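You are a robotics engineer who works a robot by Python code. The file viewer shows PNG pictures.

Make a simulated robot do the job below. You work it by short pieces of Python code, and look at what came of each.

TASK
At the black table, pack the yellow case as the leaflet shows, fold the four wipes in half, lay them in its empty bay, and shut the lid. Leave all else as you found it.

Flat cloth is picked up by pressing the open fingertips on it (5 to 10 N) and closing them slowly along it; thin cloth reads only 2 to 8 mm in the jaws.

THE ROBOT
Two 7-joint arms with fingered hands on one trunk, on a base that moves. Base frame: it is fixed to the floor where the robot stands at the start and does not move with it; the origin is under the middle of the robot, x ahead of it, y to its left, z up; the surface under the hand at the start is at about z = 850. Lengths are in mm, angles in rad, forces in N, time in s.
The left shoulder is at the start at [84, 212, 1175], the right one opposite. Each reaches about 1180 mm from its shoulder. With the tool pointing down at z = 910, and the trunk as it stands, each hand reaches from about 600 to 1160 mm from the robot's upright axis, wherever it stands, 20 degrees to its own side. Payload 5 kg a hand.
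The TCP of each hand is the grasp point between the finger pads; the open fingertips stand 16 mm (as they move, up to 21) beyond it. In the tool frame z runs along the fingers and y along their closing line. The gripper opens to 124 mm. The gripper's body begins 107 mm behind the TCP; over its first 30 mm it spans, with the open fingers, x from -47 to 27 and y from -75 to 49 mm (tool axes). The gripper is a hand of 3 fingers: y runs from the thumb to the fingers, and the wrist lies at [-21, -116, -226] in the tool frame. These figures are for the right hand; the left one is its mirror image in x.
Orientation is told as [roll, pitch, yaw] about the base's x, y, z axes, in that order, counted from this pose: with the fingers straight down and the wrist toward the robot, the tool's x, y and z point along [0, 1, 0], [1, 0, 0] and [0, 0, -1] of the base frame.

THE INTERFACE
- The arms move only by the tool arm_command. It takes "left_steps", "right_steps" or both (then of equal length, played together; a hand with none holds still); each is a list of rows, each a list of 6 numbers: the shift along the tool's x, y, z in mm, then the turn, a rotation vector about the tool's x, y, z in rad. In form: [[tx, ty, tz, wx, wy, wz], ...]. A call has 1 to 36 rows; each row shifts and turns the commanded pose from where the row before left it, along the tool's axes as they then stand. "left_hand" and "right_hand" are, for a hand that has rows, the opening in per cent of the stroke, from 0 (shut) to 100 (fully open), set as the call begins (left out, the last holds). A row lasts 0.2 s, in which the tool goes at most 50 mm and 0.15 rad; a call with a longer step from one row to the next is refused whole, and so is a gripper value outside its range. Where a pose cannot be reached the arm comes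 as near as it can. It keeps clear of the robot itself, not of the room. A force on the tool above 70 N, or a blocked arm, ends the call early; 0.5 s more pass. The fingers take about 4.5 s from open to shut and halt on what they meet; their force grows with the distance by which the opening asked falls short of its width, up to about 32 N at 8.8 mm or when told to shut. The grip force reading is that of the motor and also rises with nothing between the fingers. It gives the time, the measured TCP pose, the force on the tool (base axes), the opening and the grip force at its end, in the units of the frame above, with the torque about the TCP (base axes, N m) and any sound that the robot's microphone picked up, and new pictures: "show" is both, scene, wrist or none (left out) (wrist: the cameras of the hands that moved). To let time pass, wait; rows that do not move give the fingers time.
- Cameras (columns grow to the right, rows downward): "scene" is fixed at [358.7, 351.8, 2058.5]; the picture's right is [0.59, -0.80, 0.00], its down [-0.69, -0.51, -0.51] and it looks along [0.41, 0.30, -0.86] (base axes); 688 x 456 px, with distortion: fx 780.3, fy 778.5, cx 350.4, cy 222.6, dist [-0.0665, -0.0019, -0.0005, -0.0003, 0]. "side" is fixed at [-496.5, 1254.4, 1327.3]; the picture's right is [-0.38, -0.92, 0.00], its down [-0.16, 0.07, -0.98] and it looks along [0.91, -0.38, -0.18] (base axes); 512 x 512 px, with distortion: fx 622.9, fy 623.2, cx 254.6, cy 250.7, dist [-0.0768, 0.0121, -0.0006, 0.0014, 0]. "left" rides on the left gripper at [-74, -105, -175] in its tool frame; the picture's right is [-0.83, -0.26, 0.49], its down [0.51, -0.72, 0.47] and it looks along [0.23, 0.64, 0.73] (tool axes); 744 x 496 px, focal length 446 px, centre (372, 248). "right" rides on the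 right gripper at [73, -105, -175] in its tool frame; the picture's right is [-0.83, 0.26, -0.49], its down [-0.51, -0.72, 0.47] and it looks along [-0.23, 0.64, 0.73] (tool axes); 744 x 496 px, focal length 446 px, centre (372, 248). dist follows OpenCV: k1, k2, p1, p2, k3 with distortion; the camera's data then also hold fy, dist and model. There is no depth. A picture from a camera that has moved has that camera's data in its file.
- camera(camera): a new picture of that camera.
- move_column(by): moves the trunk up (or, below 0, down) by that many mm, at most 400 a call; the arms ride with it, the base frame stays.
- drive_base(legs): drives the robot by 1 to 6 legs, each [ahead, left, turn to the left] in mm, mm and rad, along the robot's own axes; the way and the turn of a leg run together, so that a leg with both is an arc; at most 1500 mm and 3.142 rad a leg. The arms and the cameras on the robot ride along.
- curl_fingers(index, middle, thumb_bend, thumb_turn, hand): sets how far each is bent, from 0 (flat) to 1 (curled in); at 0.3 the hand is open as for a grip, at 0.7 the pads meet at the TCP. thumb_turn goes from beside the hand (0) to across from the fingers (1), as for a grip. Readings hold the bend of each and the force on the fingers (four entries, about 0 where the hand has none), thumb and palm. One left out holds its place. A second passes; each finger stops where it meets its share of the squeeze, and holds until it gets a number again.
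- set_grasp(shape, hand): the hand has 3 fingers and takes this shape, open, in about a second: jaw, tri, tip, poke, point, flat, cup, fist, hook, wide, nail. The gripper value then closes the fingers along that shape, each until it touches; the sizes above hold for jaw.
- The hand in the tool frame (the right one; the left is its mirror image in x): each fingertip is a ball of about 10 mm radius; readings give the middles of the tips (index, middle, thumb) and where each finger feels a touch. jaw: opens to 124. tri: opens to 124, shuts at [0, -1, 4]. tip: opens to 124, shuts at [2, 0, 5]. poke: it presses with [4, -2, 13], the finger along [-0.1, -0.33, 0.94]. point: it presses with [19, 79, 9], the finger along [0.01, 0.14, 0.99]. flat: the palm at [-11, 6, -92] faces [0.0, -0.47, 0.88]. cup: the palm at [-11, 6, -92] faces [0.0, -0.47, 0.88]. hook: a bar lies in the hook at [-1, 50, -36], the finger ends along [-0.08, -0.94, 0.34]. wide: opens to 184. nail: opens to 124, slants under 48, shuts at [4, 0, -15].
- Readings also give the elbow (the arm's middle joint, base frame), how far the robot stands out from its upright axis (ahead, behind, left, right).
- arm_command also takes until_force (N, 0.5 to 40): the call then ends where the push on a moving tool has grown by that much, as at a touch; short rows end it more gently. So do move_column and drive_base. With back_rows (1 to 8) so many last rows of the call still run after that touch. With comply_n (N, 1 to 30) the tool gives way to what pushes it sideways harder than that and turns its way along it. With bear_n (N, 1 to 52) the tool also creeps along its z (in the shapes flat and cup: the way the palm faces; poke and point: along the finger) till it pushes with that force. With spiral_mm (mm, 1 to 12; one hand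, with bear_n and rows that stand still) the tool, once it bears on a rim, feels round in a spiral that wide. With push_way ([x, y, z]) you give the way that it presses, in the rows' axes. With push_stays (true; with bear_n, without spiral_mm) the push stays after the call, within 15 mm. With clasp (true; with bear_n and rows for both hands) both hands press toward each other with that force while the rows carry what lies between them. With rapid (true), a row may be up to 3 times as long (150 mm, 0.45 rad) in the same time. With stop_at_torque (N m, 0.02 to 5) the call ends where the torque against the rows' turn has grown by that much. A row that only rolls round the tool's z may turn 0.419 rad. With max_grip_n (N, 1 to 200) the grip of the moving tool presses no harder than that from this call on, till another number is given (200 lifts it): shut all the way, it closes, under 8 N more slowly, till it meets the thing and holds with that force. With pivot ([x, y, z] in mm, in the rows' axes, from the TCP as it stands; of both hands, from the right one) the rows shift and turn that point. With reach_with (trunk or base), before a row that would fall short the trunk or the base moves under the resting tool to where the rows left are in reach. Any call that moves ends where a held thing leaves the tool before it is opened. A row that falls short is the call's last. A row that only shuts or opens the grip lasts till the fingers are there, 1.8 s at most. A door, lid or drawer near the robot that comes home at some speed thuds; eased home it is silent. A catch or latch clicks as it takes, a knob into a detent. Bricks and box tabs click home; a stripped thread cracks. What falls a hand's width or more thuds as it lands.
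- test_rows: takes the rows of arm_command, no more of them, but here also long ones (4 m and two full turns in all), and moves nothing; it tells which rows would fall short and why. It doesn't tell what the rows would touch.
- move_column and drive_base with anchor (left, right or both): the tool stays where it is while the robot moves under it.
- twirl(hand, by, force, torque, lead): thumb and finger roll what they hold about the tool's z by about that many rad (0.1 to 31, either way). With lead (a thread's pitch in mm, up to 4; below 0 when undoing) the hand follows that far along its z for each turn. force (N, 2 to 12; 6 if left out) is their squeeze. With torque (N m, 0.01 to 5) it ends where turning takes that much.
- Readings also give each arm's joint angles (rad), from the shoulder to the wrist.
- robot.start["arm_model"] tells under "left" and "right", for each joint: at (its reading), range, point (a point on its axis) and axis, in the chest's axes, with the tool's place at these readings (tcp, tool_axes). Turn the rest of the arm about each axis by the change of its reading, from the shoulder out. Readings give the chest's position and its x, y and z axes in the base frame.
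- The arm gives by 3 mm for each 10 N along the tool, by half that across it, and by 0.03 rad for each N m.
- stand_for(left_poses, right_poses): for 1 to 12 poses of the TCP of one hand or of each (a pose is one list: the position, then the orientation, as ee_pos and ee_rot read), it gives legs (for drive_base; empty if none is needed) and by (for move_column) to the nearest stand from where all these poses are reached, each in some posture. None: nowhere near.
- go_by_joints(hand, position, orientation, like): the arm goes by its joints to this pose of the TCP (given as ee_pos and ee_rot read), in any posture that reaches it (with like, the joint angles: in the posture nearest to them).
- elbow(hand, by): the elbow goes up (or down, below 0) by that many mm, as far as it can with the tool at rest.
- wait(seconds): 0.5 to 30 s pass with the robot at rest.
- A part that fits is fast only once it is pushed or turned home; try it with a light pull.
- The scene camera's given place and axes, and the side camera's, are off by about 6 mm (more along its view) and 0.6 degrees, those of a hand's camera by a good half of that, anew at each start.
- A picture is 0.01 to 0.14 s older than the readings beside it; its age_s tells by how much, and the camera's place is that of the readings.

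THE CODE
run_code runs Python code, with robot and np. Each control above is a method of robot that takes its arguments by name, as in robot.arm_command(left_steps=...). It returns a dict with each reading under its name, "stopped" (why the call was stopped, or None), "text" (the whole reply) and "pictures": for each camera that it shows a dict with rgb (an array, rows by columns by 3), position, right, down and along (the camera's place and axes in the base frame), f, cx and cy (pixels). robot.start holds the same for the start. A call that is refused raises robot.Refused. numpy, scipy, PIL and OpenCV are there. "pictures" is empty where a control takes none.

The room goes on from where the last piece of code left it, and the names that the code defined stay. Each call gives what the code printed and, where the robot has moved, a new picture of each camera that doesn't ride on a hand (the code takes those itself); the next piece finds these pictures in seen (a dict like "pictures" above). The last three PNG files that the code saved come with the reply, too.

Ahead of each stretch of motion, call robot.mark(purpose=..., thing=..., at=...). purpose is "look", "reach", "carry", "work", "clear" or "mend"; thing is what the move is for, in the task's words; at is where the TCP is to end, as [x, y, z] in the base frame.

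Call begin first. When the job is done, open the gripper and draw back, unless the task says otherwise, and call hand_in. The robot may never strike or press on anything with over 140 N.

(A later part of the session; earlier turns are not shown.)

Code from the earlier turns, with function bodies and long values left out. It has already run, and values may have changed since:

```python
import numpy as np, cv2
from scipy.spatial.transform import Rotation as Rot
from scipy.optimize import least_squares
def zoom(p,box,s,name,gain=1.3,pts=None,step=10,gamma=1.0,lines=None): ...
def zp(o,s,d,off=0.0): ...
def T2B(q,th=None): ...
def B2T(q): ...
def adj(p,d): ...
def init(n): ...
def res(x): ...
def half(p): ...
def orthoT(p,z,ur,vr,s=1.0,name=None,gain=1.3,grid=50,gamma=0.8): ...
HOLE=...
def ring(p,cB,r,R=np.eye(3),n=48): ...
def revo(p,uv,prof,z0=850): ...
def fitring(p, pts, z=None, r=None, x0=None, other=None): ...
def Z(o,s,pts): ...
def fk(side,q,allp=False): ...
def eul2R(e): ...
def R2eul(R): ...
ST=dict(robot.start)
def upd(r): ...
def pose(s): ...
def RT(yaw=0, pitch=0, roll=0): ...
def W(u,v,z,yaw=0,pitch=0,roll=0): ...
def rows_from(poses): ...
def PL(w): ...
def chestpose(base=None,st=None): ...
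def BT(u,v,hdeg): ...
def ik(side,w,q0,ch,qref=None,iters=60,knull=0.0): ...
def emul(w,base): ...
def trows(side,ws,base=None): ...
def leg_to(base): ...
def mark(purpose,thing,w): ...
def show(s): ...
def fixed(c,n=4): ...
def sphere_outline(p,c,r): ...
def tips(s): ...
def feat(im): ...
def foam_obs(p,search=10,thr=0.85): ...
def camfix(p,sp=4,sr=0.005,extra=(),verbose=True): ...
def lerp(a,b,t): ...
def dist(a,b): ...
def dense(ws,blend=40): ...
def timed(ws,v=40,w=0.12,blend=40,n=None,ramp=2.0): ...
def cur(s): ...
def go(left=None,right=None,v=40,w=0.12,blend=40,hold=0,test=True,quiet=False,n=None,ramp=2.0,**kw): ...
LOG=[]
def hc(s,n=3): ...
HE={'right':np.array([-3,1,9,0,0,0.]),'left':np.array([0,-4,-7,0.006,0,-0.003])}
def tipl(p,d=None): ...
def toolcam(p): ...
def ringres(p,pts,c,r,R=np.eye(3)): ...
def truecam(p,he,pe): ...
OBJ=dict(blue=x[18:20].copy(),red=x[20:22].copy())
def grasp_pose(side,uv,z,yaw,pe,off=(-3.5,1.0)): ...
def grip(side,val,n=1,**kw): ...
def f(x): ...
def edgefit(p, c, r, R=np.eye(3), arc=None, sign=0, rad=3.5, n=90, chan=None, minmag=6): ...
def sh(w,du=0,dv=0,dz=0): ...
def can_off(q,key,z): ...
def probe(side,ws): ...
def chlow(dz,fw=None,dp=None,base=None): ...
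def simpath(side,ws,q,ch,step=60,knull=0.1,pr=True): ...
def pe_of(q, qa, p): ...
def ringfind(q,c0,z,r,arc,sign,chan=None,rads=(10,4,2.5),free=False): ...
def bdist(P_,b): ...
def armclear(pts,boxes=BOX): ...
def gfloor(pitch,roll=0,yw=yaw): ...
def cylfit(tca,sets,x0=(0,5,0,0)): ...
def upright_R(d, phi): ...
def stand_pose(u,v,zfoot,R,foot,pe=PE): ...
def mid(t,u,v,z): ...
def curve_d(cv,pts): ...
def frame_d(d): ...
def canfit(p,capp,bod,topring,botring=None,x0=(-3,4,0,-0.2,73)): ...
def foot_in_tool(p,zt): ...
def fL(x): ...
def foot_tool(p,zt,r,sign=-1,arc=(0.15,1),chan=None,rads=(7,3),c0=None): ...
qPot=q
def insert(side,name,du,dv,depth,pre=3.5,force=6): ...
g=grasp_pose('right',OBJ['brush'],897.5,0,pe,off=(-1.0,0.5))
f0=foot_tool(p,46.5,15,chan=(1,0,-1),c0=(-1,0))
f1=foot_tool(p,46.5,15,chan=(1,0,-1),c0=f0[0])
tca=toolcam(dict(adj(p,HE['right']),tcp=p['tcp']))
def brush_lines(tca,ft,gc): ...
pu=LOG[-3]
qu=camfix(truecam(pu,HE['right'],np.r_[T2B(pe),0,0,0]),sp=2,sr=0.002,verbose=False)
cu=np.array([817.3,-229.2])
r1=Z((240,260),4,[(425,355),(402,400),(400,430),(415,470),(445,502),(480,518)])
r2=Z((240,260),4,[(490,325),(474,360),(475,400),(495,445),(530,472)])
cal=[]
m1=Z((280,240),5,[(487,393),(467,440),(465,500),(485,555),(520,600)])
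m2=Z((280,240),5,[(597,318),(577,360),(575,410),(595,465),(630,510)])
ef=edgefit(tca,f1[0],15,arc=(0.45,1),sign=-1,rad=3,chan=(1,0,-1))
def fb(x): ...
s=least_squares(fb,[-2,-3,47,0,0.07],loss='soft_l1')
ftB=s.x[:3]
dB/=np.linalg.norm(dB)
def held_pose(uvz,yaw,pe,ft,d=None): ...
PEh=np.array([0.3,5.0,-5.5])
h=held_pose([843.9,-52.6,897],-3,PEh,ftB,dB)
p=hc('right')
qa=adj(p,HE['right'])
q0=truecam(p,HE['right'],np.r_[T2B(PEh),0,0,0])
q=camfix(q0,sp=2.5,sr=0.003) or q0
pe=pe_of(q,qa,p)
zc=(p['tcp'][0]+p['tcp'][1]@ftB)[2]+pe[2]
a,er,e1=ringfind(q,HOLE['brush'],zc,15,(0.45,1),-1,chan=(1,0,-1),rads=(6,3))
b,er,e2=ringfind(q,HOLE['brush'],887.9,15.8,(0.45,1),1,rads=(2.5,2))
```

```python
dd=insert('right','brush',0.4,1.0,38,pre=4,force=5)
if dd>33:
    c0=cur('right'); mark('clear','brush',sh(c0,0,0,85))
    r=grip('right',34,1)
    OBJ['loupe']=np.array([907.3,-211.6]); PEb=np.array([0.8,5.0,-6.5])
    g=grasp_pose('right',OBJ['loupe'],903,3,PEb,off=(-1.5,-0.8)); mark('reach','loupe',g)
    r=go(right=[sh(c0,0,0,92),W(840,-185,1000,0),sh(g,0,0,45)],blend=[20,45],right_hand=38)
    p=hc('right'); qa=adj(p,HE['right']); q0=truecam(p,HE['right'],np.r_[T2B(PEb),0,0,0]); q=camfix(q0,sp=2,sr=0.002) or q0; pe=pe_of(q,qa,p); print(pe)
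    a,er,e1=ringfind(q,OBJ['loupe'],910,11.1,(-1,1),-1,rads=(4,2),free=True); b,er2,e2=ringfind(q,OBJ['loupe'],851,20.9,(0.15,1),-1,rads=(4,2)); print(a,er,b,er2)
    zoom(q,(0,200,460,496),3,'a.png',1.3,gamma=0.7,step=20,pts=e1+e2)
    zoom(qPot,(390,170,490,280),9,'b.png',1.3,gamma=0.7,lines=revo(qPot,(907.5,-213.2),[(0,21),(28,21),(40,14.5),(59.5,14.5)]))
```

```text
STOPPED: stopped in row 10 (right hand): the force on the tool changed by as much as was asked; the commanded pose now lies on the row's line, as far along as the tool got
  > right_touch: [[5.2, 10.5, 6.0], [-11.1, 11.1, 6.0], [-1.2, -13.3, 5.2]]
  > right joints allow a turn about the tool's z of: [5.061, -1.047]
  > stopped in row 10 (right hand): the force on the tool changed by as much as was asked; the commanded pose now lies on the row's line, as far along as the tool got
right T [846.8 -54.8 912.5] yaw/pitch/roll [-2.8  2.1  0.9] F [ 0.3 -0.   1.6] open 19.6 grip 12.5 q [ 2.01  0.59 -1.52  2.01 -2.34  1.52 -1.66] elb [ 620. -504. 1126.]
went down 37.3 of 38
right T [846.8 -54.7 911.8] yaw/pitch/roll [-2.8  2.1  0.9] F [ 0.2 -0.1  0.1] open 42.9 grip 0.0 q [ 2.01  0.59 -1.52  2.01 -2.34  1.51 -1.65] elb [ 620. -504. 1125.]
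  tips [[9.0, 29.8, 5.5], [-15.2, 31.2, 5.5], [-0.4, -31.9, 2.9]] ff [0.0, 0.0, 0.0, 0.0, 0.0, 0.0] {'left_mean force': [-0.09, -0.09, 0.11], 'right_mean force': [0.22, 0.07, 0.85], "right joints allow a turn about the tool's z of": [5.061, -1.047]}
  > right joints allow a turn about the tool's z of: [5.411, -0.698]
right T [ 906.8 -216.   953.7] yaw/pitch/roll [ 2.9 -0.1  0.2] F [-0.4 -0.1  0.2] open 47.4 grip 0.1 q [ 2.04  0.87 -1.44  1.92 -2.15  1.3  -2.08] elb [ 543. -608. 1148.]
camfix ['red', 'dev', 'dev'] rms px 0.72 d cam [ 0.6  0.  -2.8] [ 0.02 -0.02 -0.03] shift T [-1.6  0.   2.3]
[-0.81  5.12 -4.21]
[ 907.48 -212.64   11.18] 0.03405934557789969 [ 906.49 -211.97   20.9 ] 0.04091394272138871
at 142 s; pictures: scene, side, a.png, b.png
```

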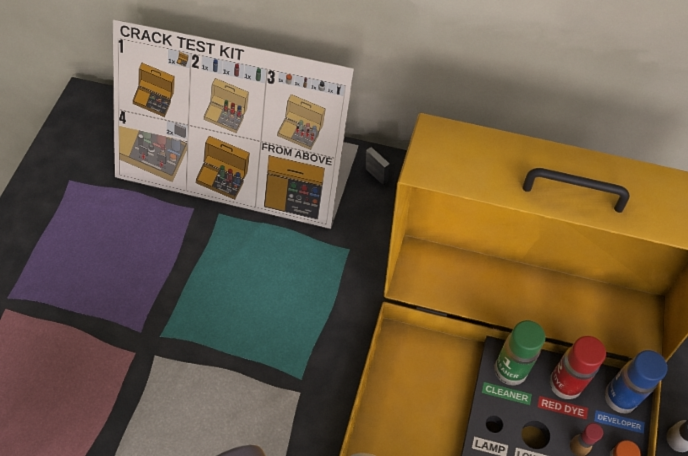

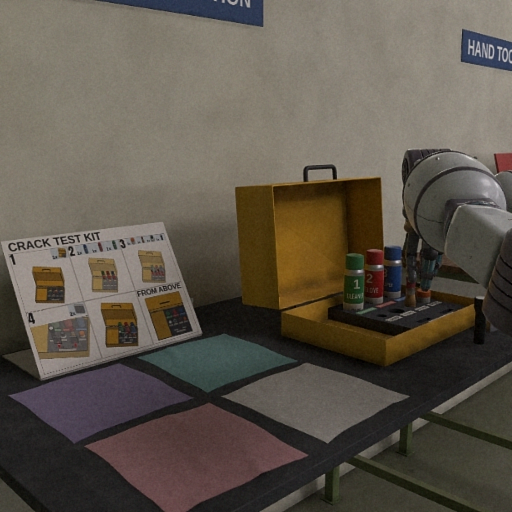

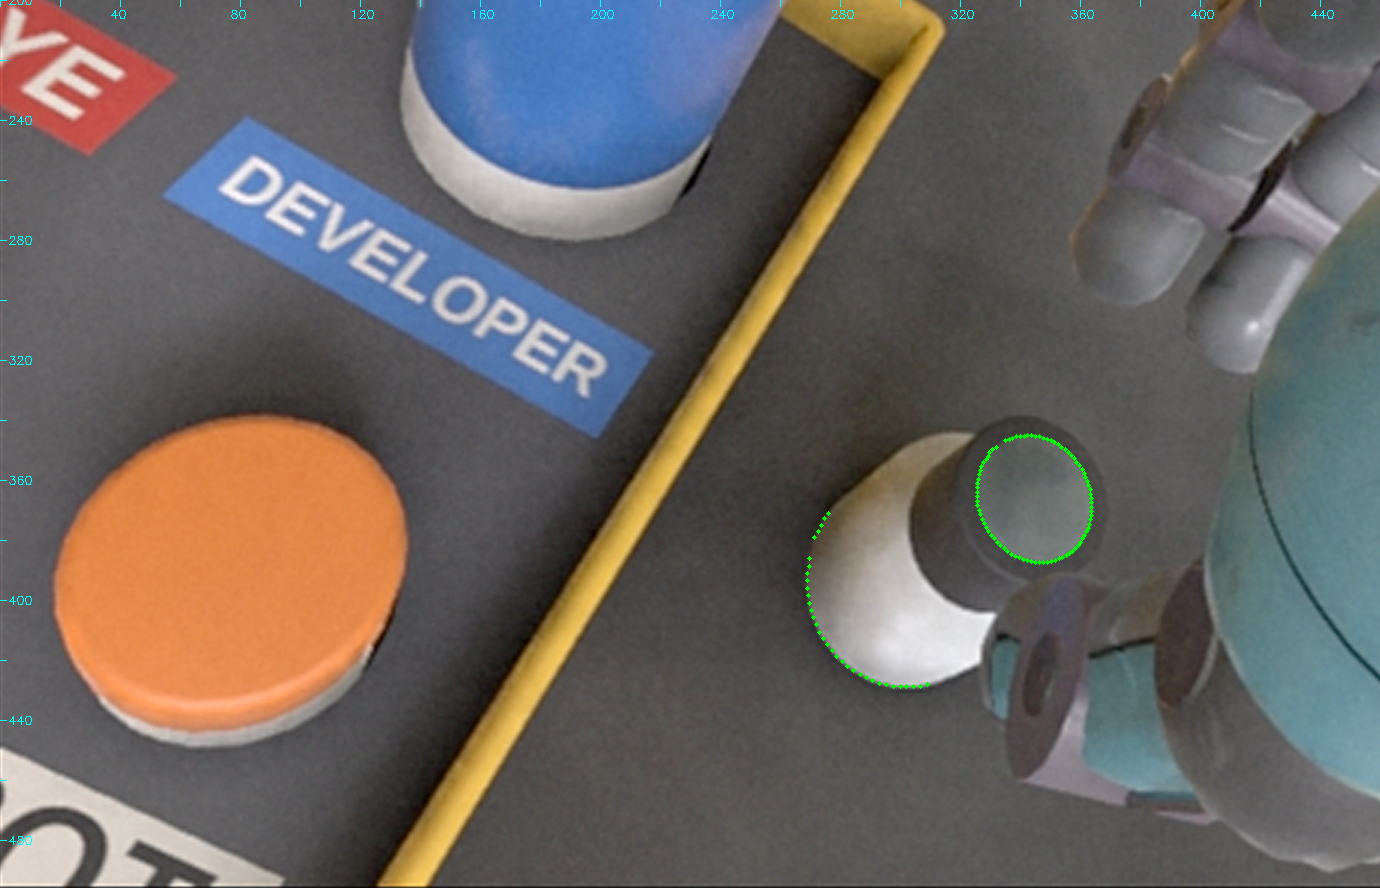

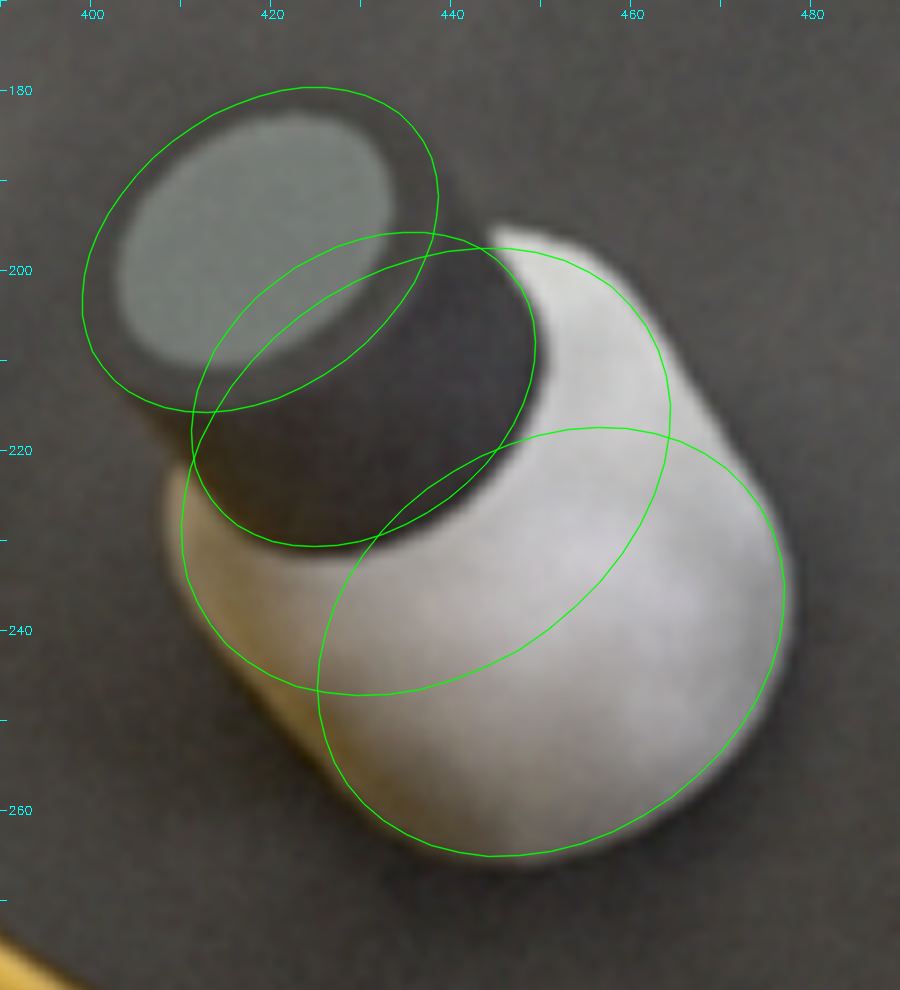

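```python
pe=np.array([-0.2,5.1,-5.0]); OBJ['loupe']=np.array([907.3,-212.2])
g=grasp_pose('right',OBJ['loupe'],904,3,pe,off=(-1.5,-1.0))
r=go(right=[sh(g,0,0,25),g],v=16,blend=8,right_hand=34)
r=grip('right',0,2,max_grip_n=12)
p=hc('right'); f0=foot_tool(p,53,20.9,c0=(-1.5,-1),arc=(0.3,1)); print(f0)
mark('carry','loupe',W(844,15.6,950))
r=go(right=[sh(g,0,0,12)],v=6,ramp=1,hold=2)
p=hc('right'); f1=foot_tool(p,53,20.9,c0=f0[0],arc=(0.3,1)); print(f1,ST['right_finger forces'],ST['right_fingertips'])
tca=toolcam(dict(adj(p,HE['right']),tcp=p['tcp']))
zoom(p,(270,260,450,440),5,'b.png',1.3,gamma=0.7,lines=[ring(tca,f1[0]+[0,0,-h_],r_) for h_,r_ in [(0,20.9),(38,14.6),(59,11.2)]]);
```

```text
> right joints allow a turn about the tool's z of: [5.411, -0.698]
right T [ 907.7 -215.5  908.3] yaw/pitch/roll [ 2.8 -0.2  0.2] F [-0.  -0.1  0.1] open 43.3 grip 0.0 q [ 1.98  0.86 -1.47  1.91 -2.22  1.26 -2.06] elb [ 542. -608. 1127.]
right T [ 907.5 -215.4  909.1] yaw/pitch/roll [ 2.8 -0.2  0.2] F [0.7 0.1 0.7] open 19.6 grip 11.6 q [ 1.98  0.86 -1.47  1.91 -2.22  1.26 -2.06] elb [ 542. -608. 1127.]
  tips [[8.6, 17.5, 5.3], [-16.4, 18.1, 5.1], [0.0, -23.9, 4.4]] ff [6.5, 3.3, 0.1, 0.1, 9.4, 0.1] {'left_mean force': [0.06, -0.14, 0.14], 'right_mean force': [0.29, 0.02, 0.33], 'right_touch': [[4.8, 11.0, 5.2], [-12.4, 10.7, 5.9], [-1.0, -15.6, 2.4]], "right joints allow a turn about the tool's z of": [5.411, -0.698]}
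(array([-2.05, -1.54, 53.  ]), 31, np.float64(0.07))
  > left_mean force: [0.07, -0.18, 0.11]
  > right_mean force: [-0.06, 0.06, -0.67]
  > right_touch: [[5.2, 11.1, 6.1], [-11.6, 11.0, 4.5], [-0.8, -16.1, 3.3]]
  > right joints allow a turn about the tool's z of: [5.411, -0.698]
right T [ 907.8 -215.8  920.5] yaw/pitch/roll [ 2.8 -0.2  0.2] F [ 0.   0.  -0.8] open 20.0 grip 11.3 q [ 1.99  0.86 -1.46  1.91 -2.2   1.27 -2.07] elb [ 542. -608. 1132.]
(array([-1.56, -1.22, 53.  ]), 32, np.float64(0.09)) [7.4, 4.5, 0.0, 0.1, 10.8, 0.0] [[7.8, 18.2, 5.3], [-15.3, 18.5, 4.8], [0.0, -23.9, 4.4]]
at 146 s; pictures: scene, side, b.png
```

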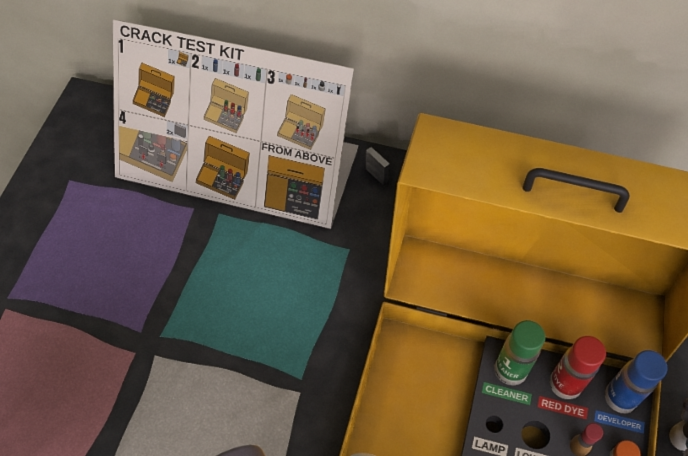

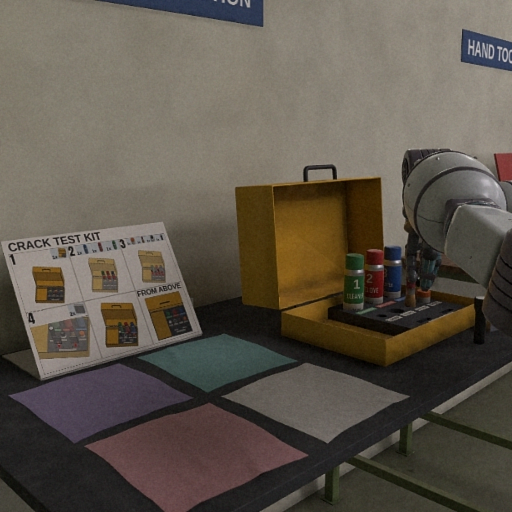

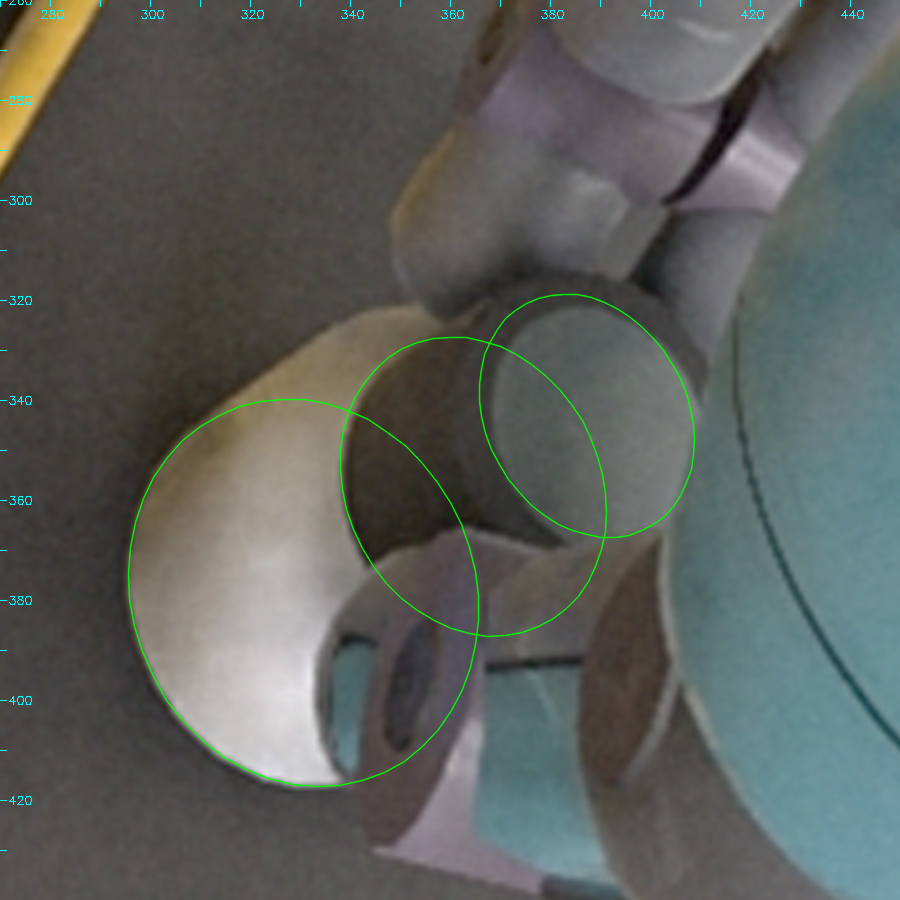

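```python
HOLE['loupe']=(843.9,15.6,43.2); PEh=np.array([0.3,4.5,-5.2]); ftL=f1[0].copy(); dL_=np.array([-0.02,-0.01,-1.]); dL_/=np.linalg.norm(dL_)
h=held_pose([843.9,15.6,897],8,PEh,ftL,dL_); hT=B2T(h[0]); mark('carry','loupe',h)
r=go(right=[sh(g,-3,0,75),W(835,-175,1030,4),(T2B([838,hT[1],1040]),h[1]),h],blend=[30,45,40],v=28,ramp=2.5)
p=hc('right'); qa=adj(p,HE['right']); q0=truecam(p,HE['right'],np.r_[T2B(PEh),0,0,0]); q=camfix(q0,sp=2,sr=0.002) or q0; pe=pe_of(q,qa,p); print(pe)
zc=(p['tcp'][0]+p['tcp'][1]@ftL)[2]+pe[2]
a,er,e1=ringfind(q,HOLE['loupe'],zc,20.9,(0.35,1),-1,rads=(6,3)); print('foot',a,er,zc)
b,er,e2=ringfind(q,HOLE['loupe'],887.9,21.7,(0.45,1),1,rads=(2.5,2)); print('hole',b,er)
zoom(q,(265,305,400,440),7,'a.png',1.3,gamma=0.7,pts=e1+e2);
```

```text
> right_touch: [[4.7, 10.3, 5.2], [-12.4, 11.0, 5.0], [-0.7, -15.6, 3.1]]
  > right joints allow a turn about the tool's z of: [5.411, -0.873]
right T [845.3  13.8 956. ] yaw/pitch/roll [ 7.6 -0.6 -0.9] F [-0.1 -0.3 -0.2] open 20.0 grip 12.2 q [ 2.08  0.47 -1.5   1.92 -2.21  1.49 -1.82] elb [ 648. -452. 1155.]
camfix ['cle', 'cle', 'dev', 'lam', 'lam', 'lou', 'lou'] rms px 0.28 d cam [0.6 0.3 0.5] [-0.   -0.2  -0.07] shift T [ 0.4 -0.7 -0.2]
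[ 0.44  4.31 -5.76]
foot [843.74  15.66  20.9 ] 0.04357451616633767 897.286357739027
hole [843.98  15.74  21.7 ] 0.06810403880587046
at 150 s; pictures: scene, side, a.png
```

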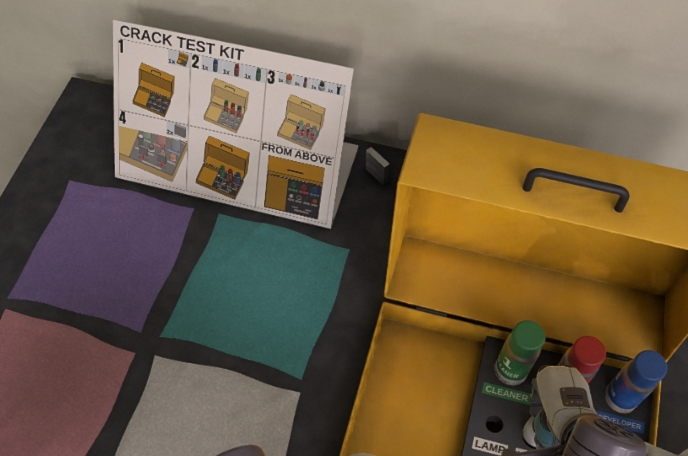

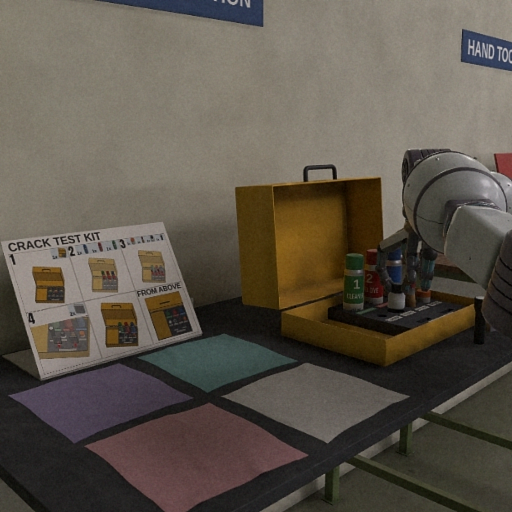

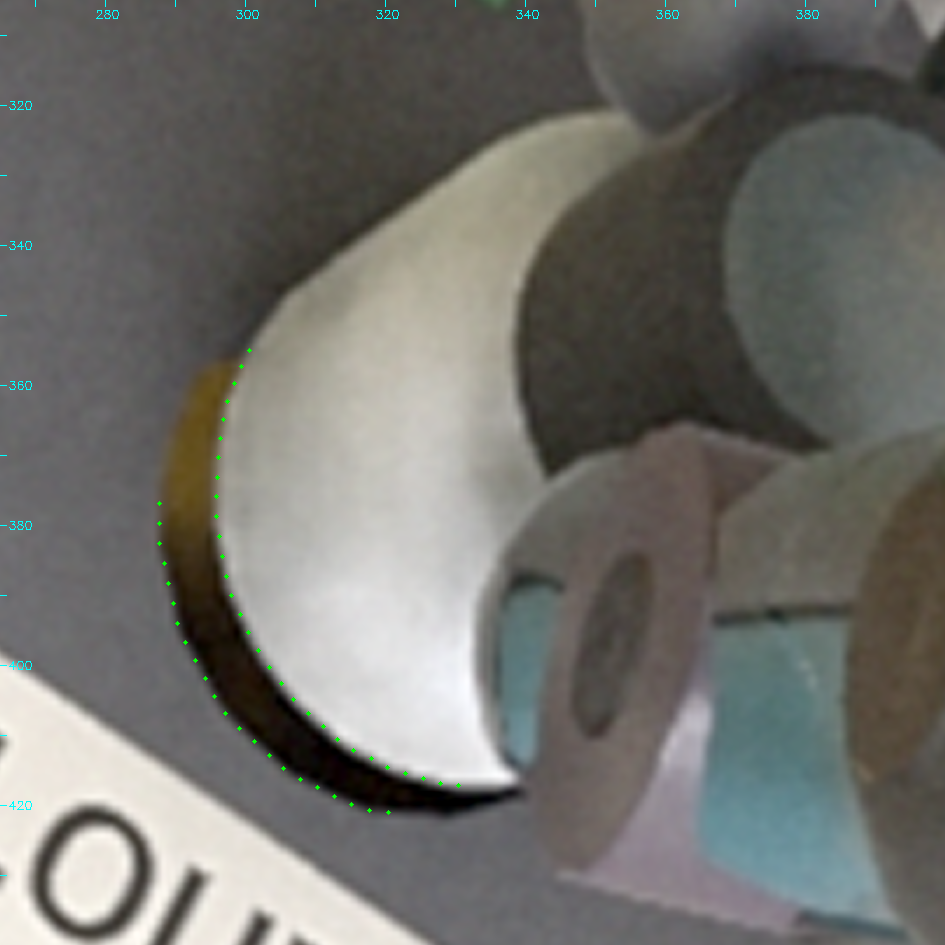

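```python
dd=insert('right','loupe',0.25,0.1,38,pre=4,force=5)
if dd>33:
    c0=cur('right'); mark('clear','loupe',sh(c0,0,0,85))
    r=grip('right',33,1)
    PELl=np.array([0.7,6.5,3.0]); OBJ['lamp']=np.array([623.5,-0.3])
    gl=grasp_pose('left',OBJ['lamp'],950,-45,PELl,off=(-1.5,-1.0)); mark('reach','lamp',gl)
    r=go(right=[sh(c0,-3,0,95),W(790,-110,1050,10),W(725,-345,1090,15)],left=[W(635,190,1035,-49),sh(gl,0,0,52)],blend=[25,60],right_hand=40,left_hand=44)
    if r:
        p=hc('left'); qa=adj(p,HE['left']); q0=truecam(p,HE['left'],np.r_[T2B(PELl),0,0,0]); q=camfix(q0,sp=2,sr=0.002) or q0; pe=pe_of(q,qa,p); print(pe)
        a,er,e1=ringfind(q,OBJ['lamp'],958.8,14.3,(-1,1),-1,rads=(6,2),free=True); print(a,er)
        zoom(q,(200,0,744,496),2.4,'a.png',1.3,gamma=0.7,step=20,pts=e1,lines=revo(q,a[:2],[(0,12.4)]))
```

```text
STOPPED: stopped in row 10 (right hand): the force on the tool changed by as much as was asked; the commanded pose now lies on the row's line, as far along as the tool got
  > right_touch: [[5.3, 11.4, 5.0], [-11.7, 10.7, 4.7], [-0.6, -16.3, 3.9]]
  > right joints allow a turn about the tool's z of: [5.411, -0.873]
  > stopped in row 10 (right hand): the force on the tool changed by as much as was asked; the commanded pose now lies on the row's line, as far along as the tool got
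right T [845.8  14.  916.2] yaw/pitch/roll [ 7.6 -0.7 -0.9] F [0.4 0.  0.7] open 19.6 grip 11.7 q [ 2.04  0.47 -1.53  1.92 -2.26  1.45 -1.8 ] elb [ 646. -452. 1134.]
went down 38.9 of 38
right T [844.9  14.  915.8] yaw/pitch/roll [ 7.6 -0.6 -0.8] F [0.  0.1 0.1] open 41.1 grip 0.0 q [ 2.04  0.47 -1.53  1.92 -2.26  1.45 -1.8 ] elb [ 646. -453. 1134.]
  tips [[8.5, 30.2, 4.9], [-15.6, 30.0, 4.6], [0.0, -32.0, 3.6]] ff [0.1, 0.0, 0.0, 0.0, 0.1, 0.1] {'left_mean force': [0.16, -0.09, 0.14], 'right_mean force': [0.25, 0.28, 0.46], "right joints allow a turn about the tool's z of": [5.411, -0.873]}
  > left joints allow a turn about the tool's z of: [3.84, 0.0]
  > right joints allow a turn about the tool's z of: [5.585, -0.349]
left T [623.3  -9.2 997.1] yaw/pitch/roll [-45.2   0.1   0.3] F [ 0.3 -0.2  0.3] open 53.3 grip 0.2 q [ 1.67  0.83 -0.92  2.49  1.18 -1.5   0.69] elb [ 517.  490. 1041.]
right T [ 726.4 -344.9 1091. ] yaw/pitch/roll [15.4 -0.1 -0.1] F [-0.1  0.   0.4] open 48.1 grip 0.1 q [ 2.14  1.33 -1.22  2.26 -1.74  1.35 -2.45] elb [ 354. -725. 1188.]
camfix ['cle', 'lam', 'tes'] rms px 0.37 d cam [ 1.6 -0.2 -0.1] [-0.04 -0.01 -0.3 ] shift T [-1.3 -0.8 -0.6]
[-0.81  5.81  2.24]
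[623.86   0.44  14.39] 0.06913200033012501
at 157 s; pictures: scene, side, a.png
```

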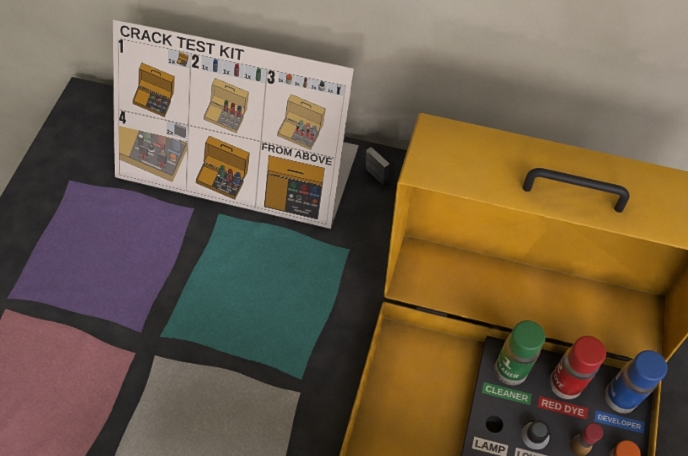

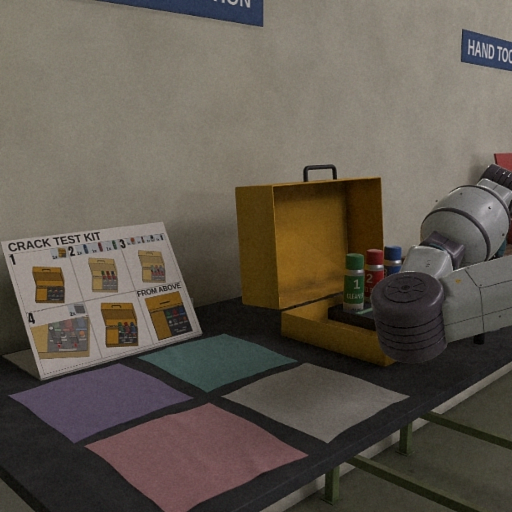

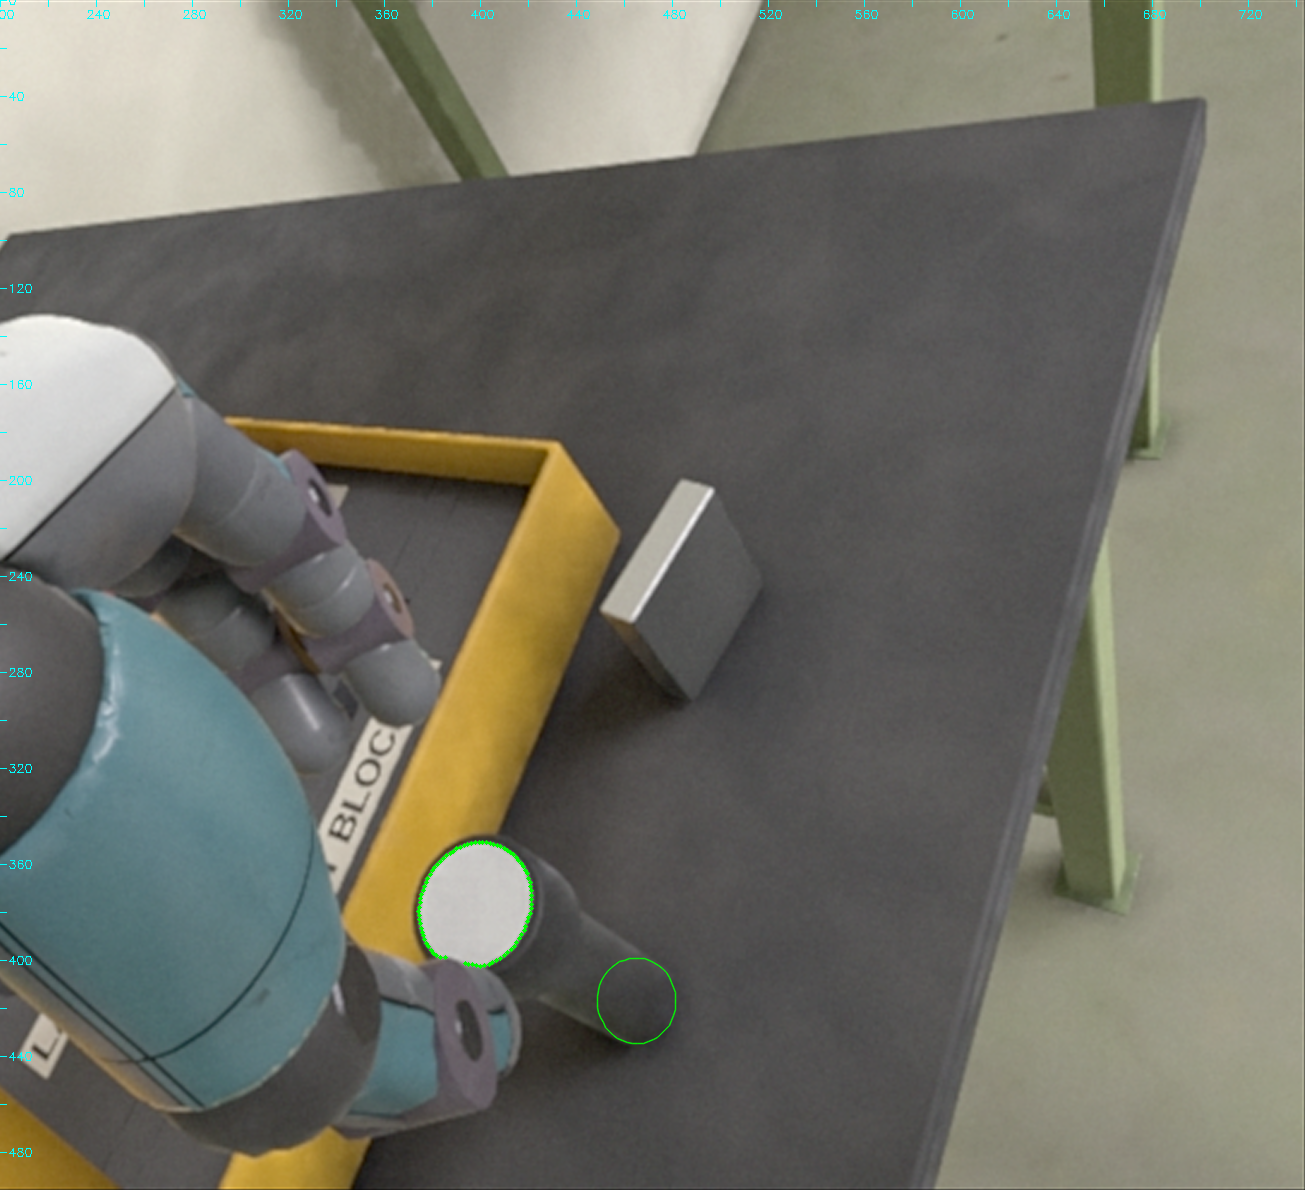

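```python
pLamp,qLamp=p,q
OBJ['lamp']=a[:2].copy()
gl=grasp_pose('left',OBJ['lamp'],950.5,-45,pe,off=(-1.8,-0.8))
r=go(left=[sh(gl,0,0,28),gl],v=16,blend=8,left_hand=38)
r=grip('left',0,2,max_grip_n=15)
mark('carry','lamp',W(844,79,995))
r=go(left=[sh(gl,0,0,12)],v=6,ramp=1,hold=2)
p=hc('left',10); tca=toolcam(dict(adj(p,HE['left']),tcp=p['tcp'])); print(ST['left_finger forces'],ST['left_fingertips'])
zoom(p,(310,280,500,450),5.5,'b.png',2.2,gamma=1.0,lines=[ring(tca,np.array([2,-1,100.5-h_]),r_) for h_,r_ in [(0,12.4),(108.8,14.3)]]);
```

```text
> left joints allow a turn about the tool's z of: [4.014, 0.0]
left T [624.4  -7.8 946.6] yaw/pitch/roll [-45.3   0.1   0.3] F [ 0.  -0.2  0.1] open 47.7 grip 0.1 q [ 1.57  0.86 -0.97  2.49  1.06 -1.44  0.66] elb [ 494.  498. 1013.]
left T [624.5  -7.6 946.5] yaw/pitch/roll [-45.3   0.1   0.3] F [0.  0.1 0. ] open 24.8 grip 11.1 q [ 1.57  0.86 -0.97  2.49  1.06 -1.44  0.66] elb [ 494.  498. 1013.]
  tips [[-8.1, 21.6, 4.9], [16.0, 16.5, 5.1], [-0.4, -27.3, 2.8]] ff [6.0, 3.9, 0.0, 0.0, 9.1, 0.0] {'left_mean force': [0.02, -0.09, 0.19], 'left_touch': [[-5.5, 13.6, 4.5], [9.7, 10.6, 5.1], [0.3, -19.0, 4.0]], 'right_mean force': [-0.11, 0.02, 0.12], "left joints allow a turn about the tool's z of": [4.014, 0.0]}
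  > left_mean force: [0.15, 0.0, -0.96]
  > left_touch: [[-6.8, 14.6, 5.6], [10.9, 10.5, 5.4], [0.5, -17.6, 4.5]]
  > right_mean force: [-0.14, 0.02, 0.1]
  > left joints allow a turn about the tool's z of: [4.014, 0.0]
left T [624.5  -7.3 958.8] yaw/pitch/roll [-45.3   0.1   0.3] F [ 0.1 -0.  -1.1] open 23.7 grip 15.3 q [ 1.59  0.85 -0.96  2.49  1.09 -1.46  0.66] elb [ 498.  496. 1019.]
[8.3, 5.0, 0.1, 0.1, 13.1, 0.1] [[-9.1, 21.2, 5.0], [16.0, 16.5, 5.1], [-0.2, -26.1, 4.0]]
at 162 s; pictures: scene, side, b.png
```

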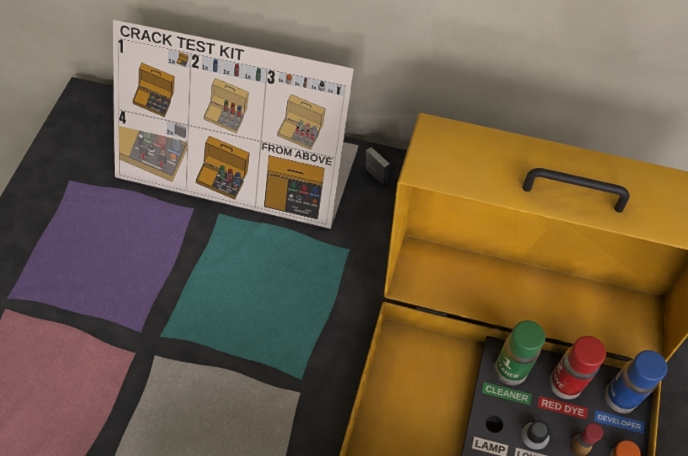

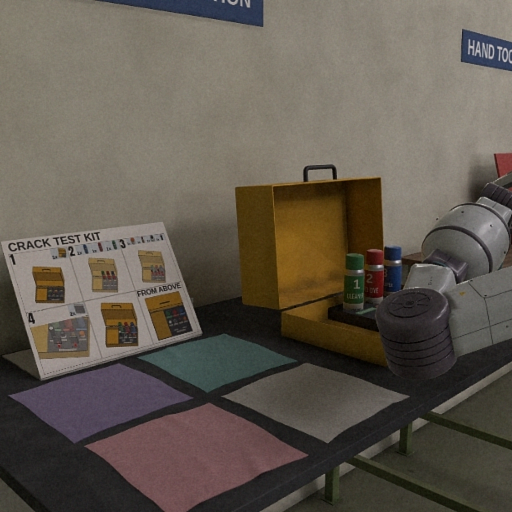

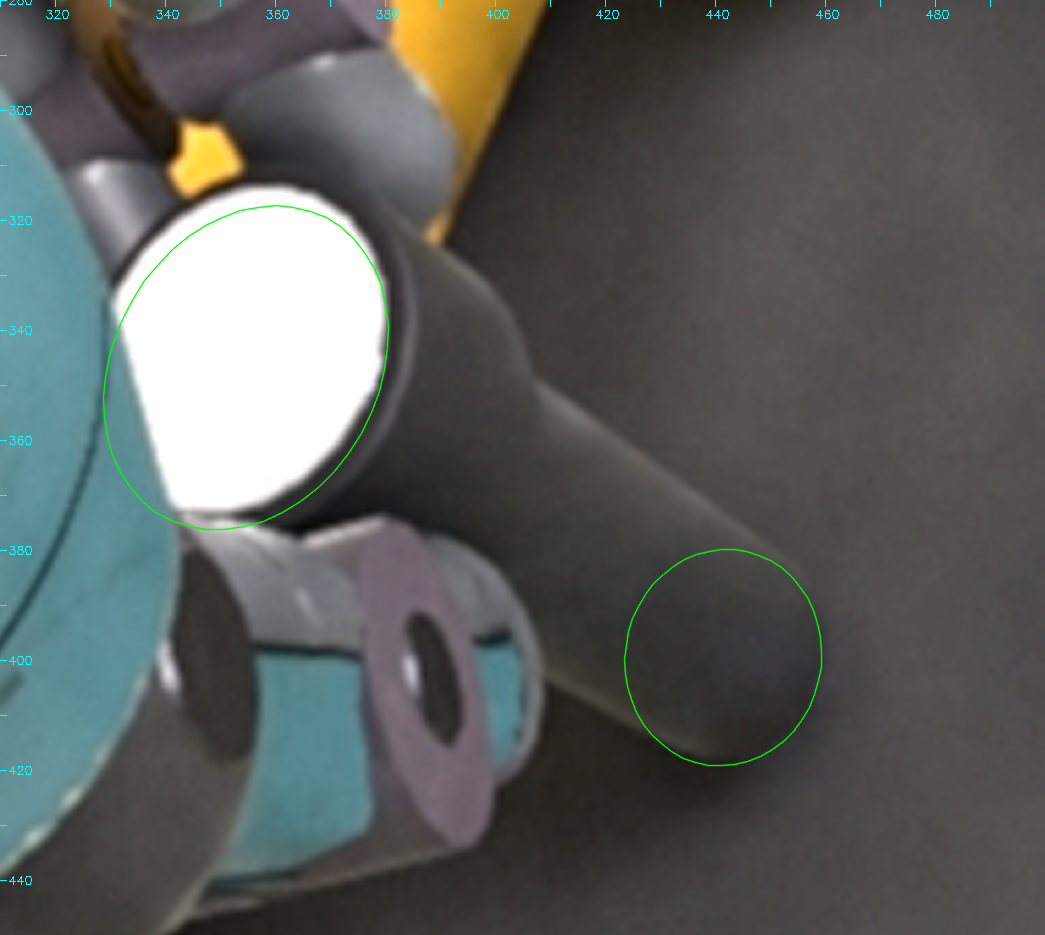

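```python
HOLE['lamp']=(844,79.5,26.6); ftLa=np.array([1.8,-1.2,100.5]); PELl=np.array([0.3,6.0,2.3])
h=held_pose([844,79.5,897],-45,PELl,ftLa); hT=B2T(h[0]); mark('carry','lamp',h)
r=go(left=[sh(gl,0,0,80),sh(h,-25,-8,38),h],blend=[30,25],v=26,ramp=2.5)
p=hc('left',12); qa=adj(p,HE['left']); q0=truecam(p,HE['left'],np.r_[T2B(PELl),0,0,0]); q=camfix(q0,sp=2,sr=0.002) or q0; pe=pe_of(q,qa,p); print(pe)
zc=(p['tcp'][0]+p['tcp'][1]@ftLa)[2]+pe[2]; print(zc)
zoom(q,(400,350,500,450),9,'a.png',1.6,gamma=0.6)
zoom(q,(400,350,500,450),9,'b.png',1.6,gamma=0.6,lines=[ring(q,T2B([844,79.5,887.9]),13.3),ring(q,T2B([844,79.5,zc]),12.4)]);
```

```text
> left_touch: [[-5.8, 14.0, 5.3], [11.0, 10.2, 4.3], [-0.1, -17.9, 4.0]]
  > left joints allow a turn about the tool's z of: [3.142, -2.967]
left T [844.5  70.8 995.1] yaw/pitch/roll [-45.   -0.    0.5] F [ 0.  -0.2 -1.1] open 23.7 grip 14.8 q [ 1.7   0.82 -0.9   1.95  1.28 -1.36  0.19] elb [ 523.  486. 1047.]
camfix ['cle', 'red', 'red', 'dev', 'dev', 'lam', 'lam', 'lou', 'lou', 'bru', 'bru', 'pot', 'pot', 'tes', 'tes', 'tes'] rms px 0.33 d cam [ 0.1 -0.2  0.5] [-0.16 -0.08 -0.56] shift T [ 0.3 -0.4 -0.3]
[0.28 6.12 1.7 ]
896.3168483742701
at 165 s; pictures: scene, side, a.png, b.png
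```

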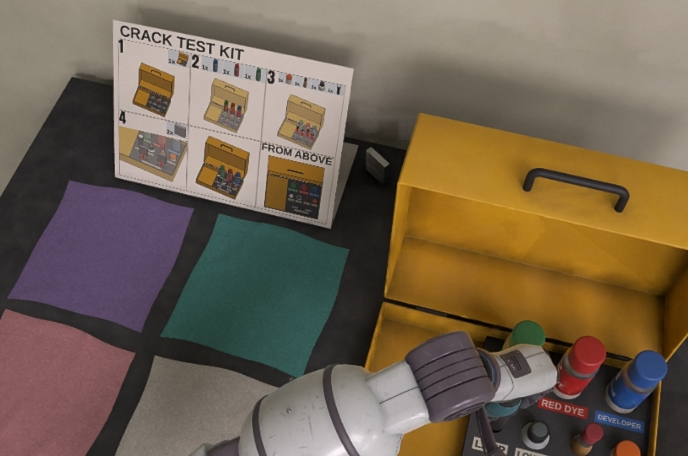

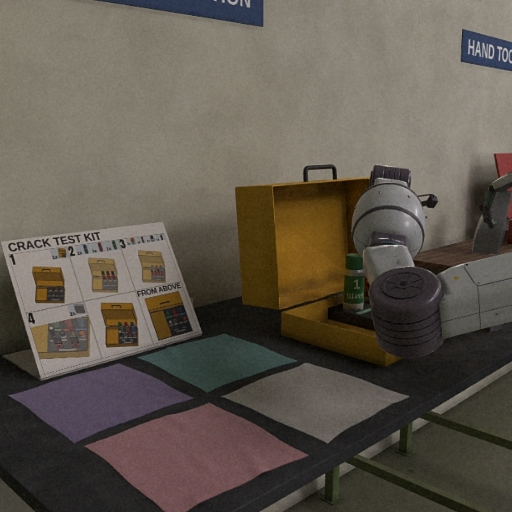

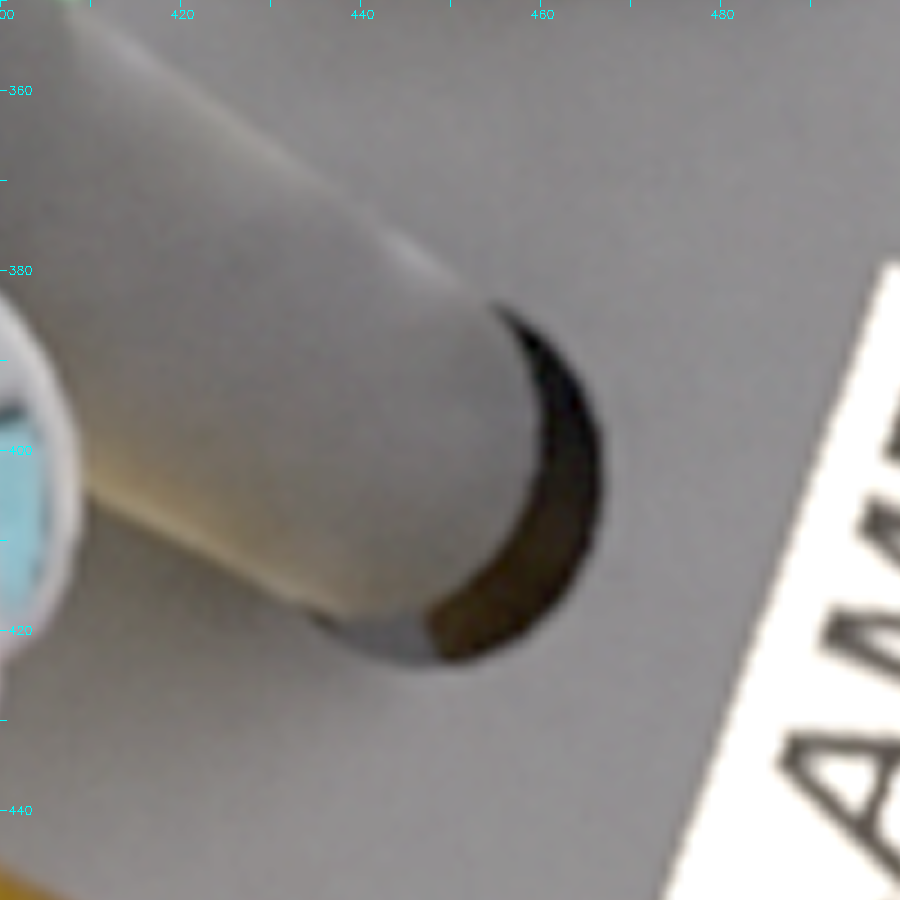

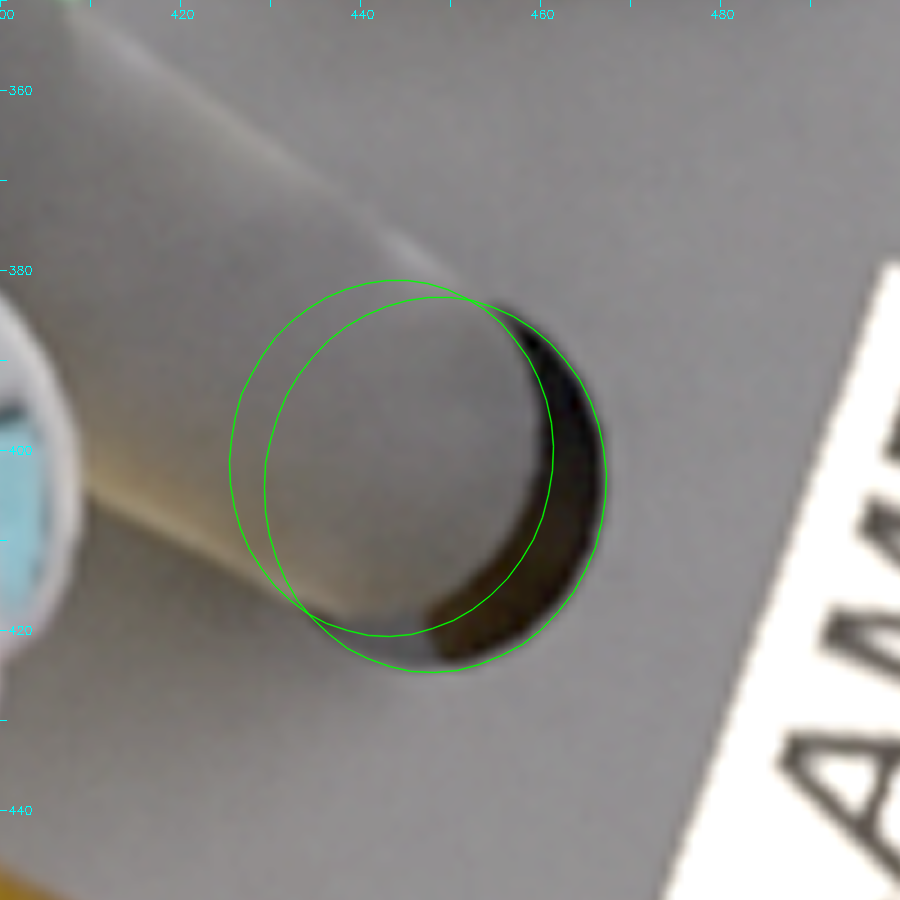

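```python
a,er,e1=ringfind(q,(845,79.5),zc+0.7,12.4,(0.5,1),-1,rads=(3,2)); print('foot',a,er,len(e1))
b,er,e2=ringfind(q,HOLE['lamp'],887.9,13.2,(0.5,1),1,rads=(2.5,2)); print('hole',b,er,len(e2))
dlt=b[:2]-a[:2]; print(dlt)
if np.linalg.norm(dlt)<2.5: dd=insert('left','lamp',dlt[0],dlt[1],38,pre=3.5,force=5)
```

```text
foot [845.3  78.6  12.4] 0.04398746705335288 24
hole [844.02  79.33  13.2 ] 0.028701451144951484 28
[-1.28  0.73]
  > left_touch: [[-6.6, 14.0, 4.7], [11.8, 11.0, 5.0], [-0.6, -17.8, 3.2]]
  > left joints allow a turn about the tool's z of: [3.142, -2.618]
left T [843.5  71.8 953.2] yaw/pitch/roll [-44.9   0.1   0.5] F [ 1.  -0.3  1.8] open 24.4 grip 15.1 q [ 1.63  0.83 -0.92  1.96  1.23 -1.3   0.18] elb [ 511.  490. 1027.]
went down 42.0 of 38
at 168 s; pictures: scene, side
```

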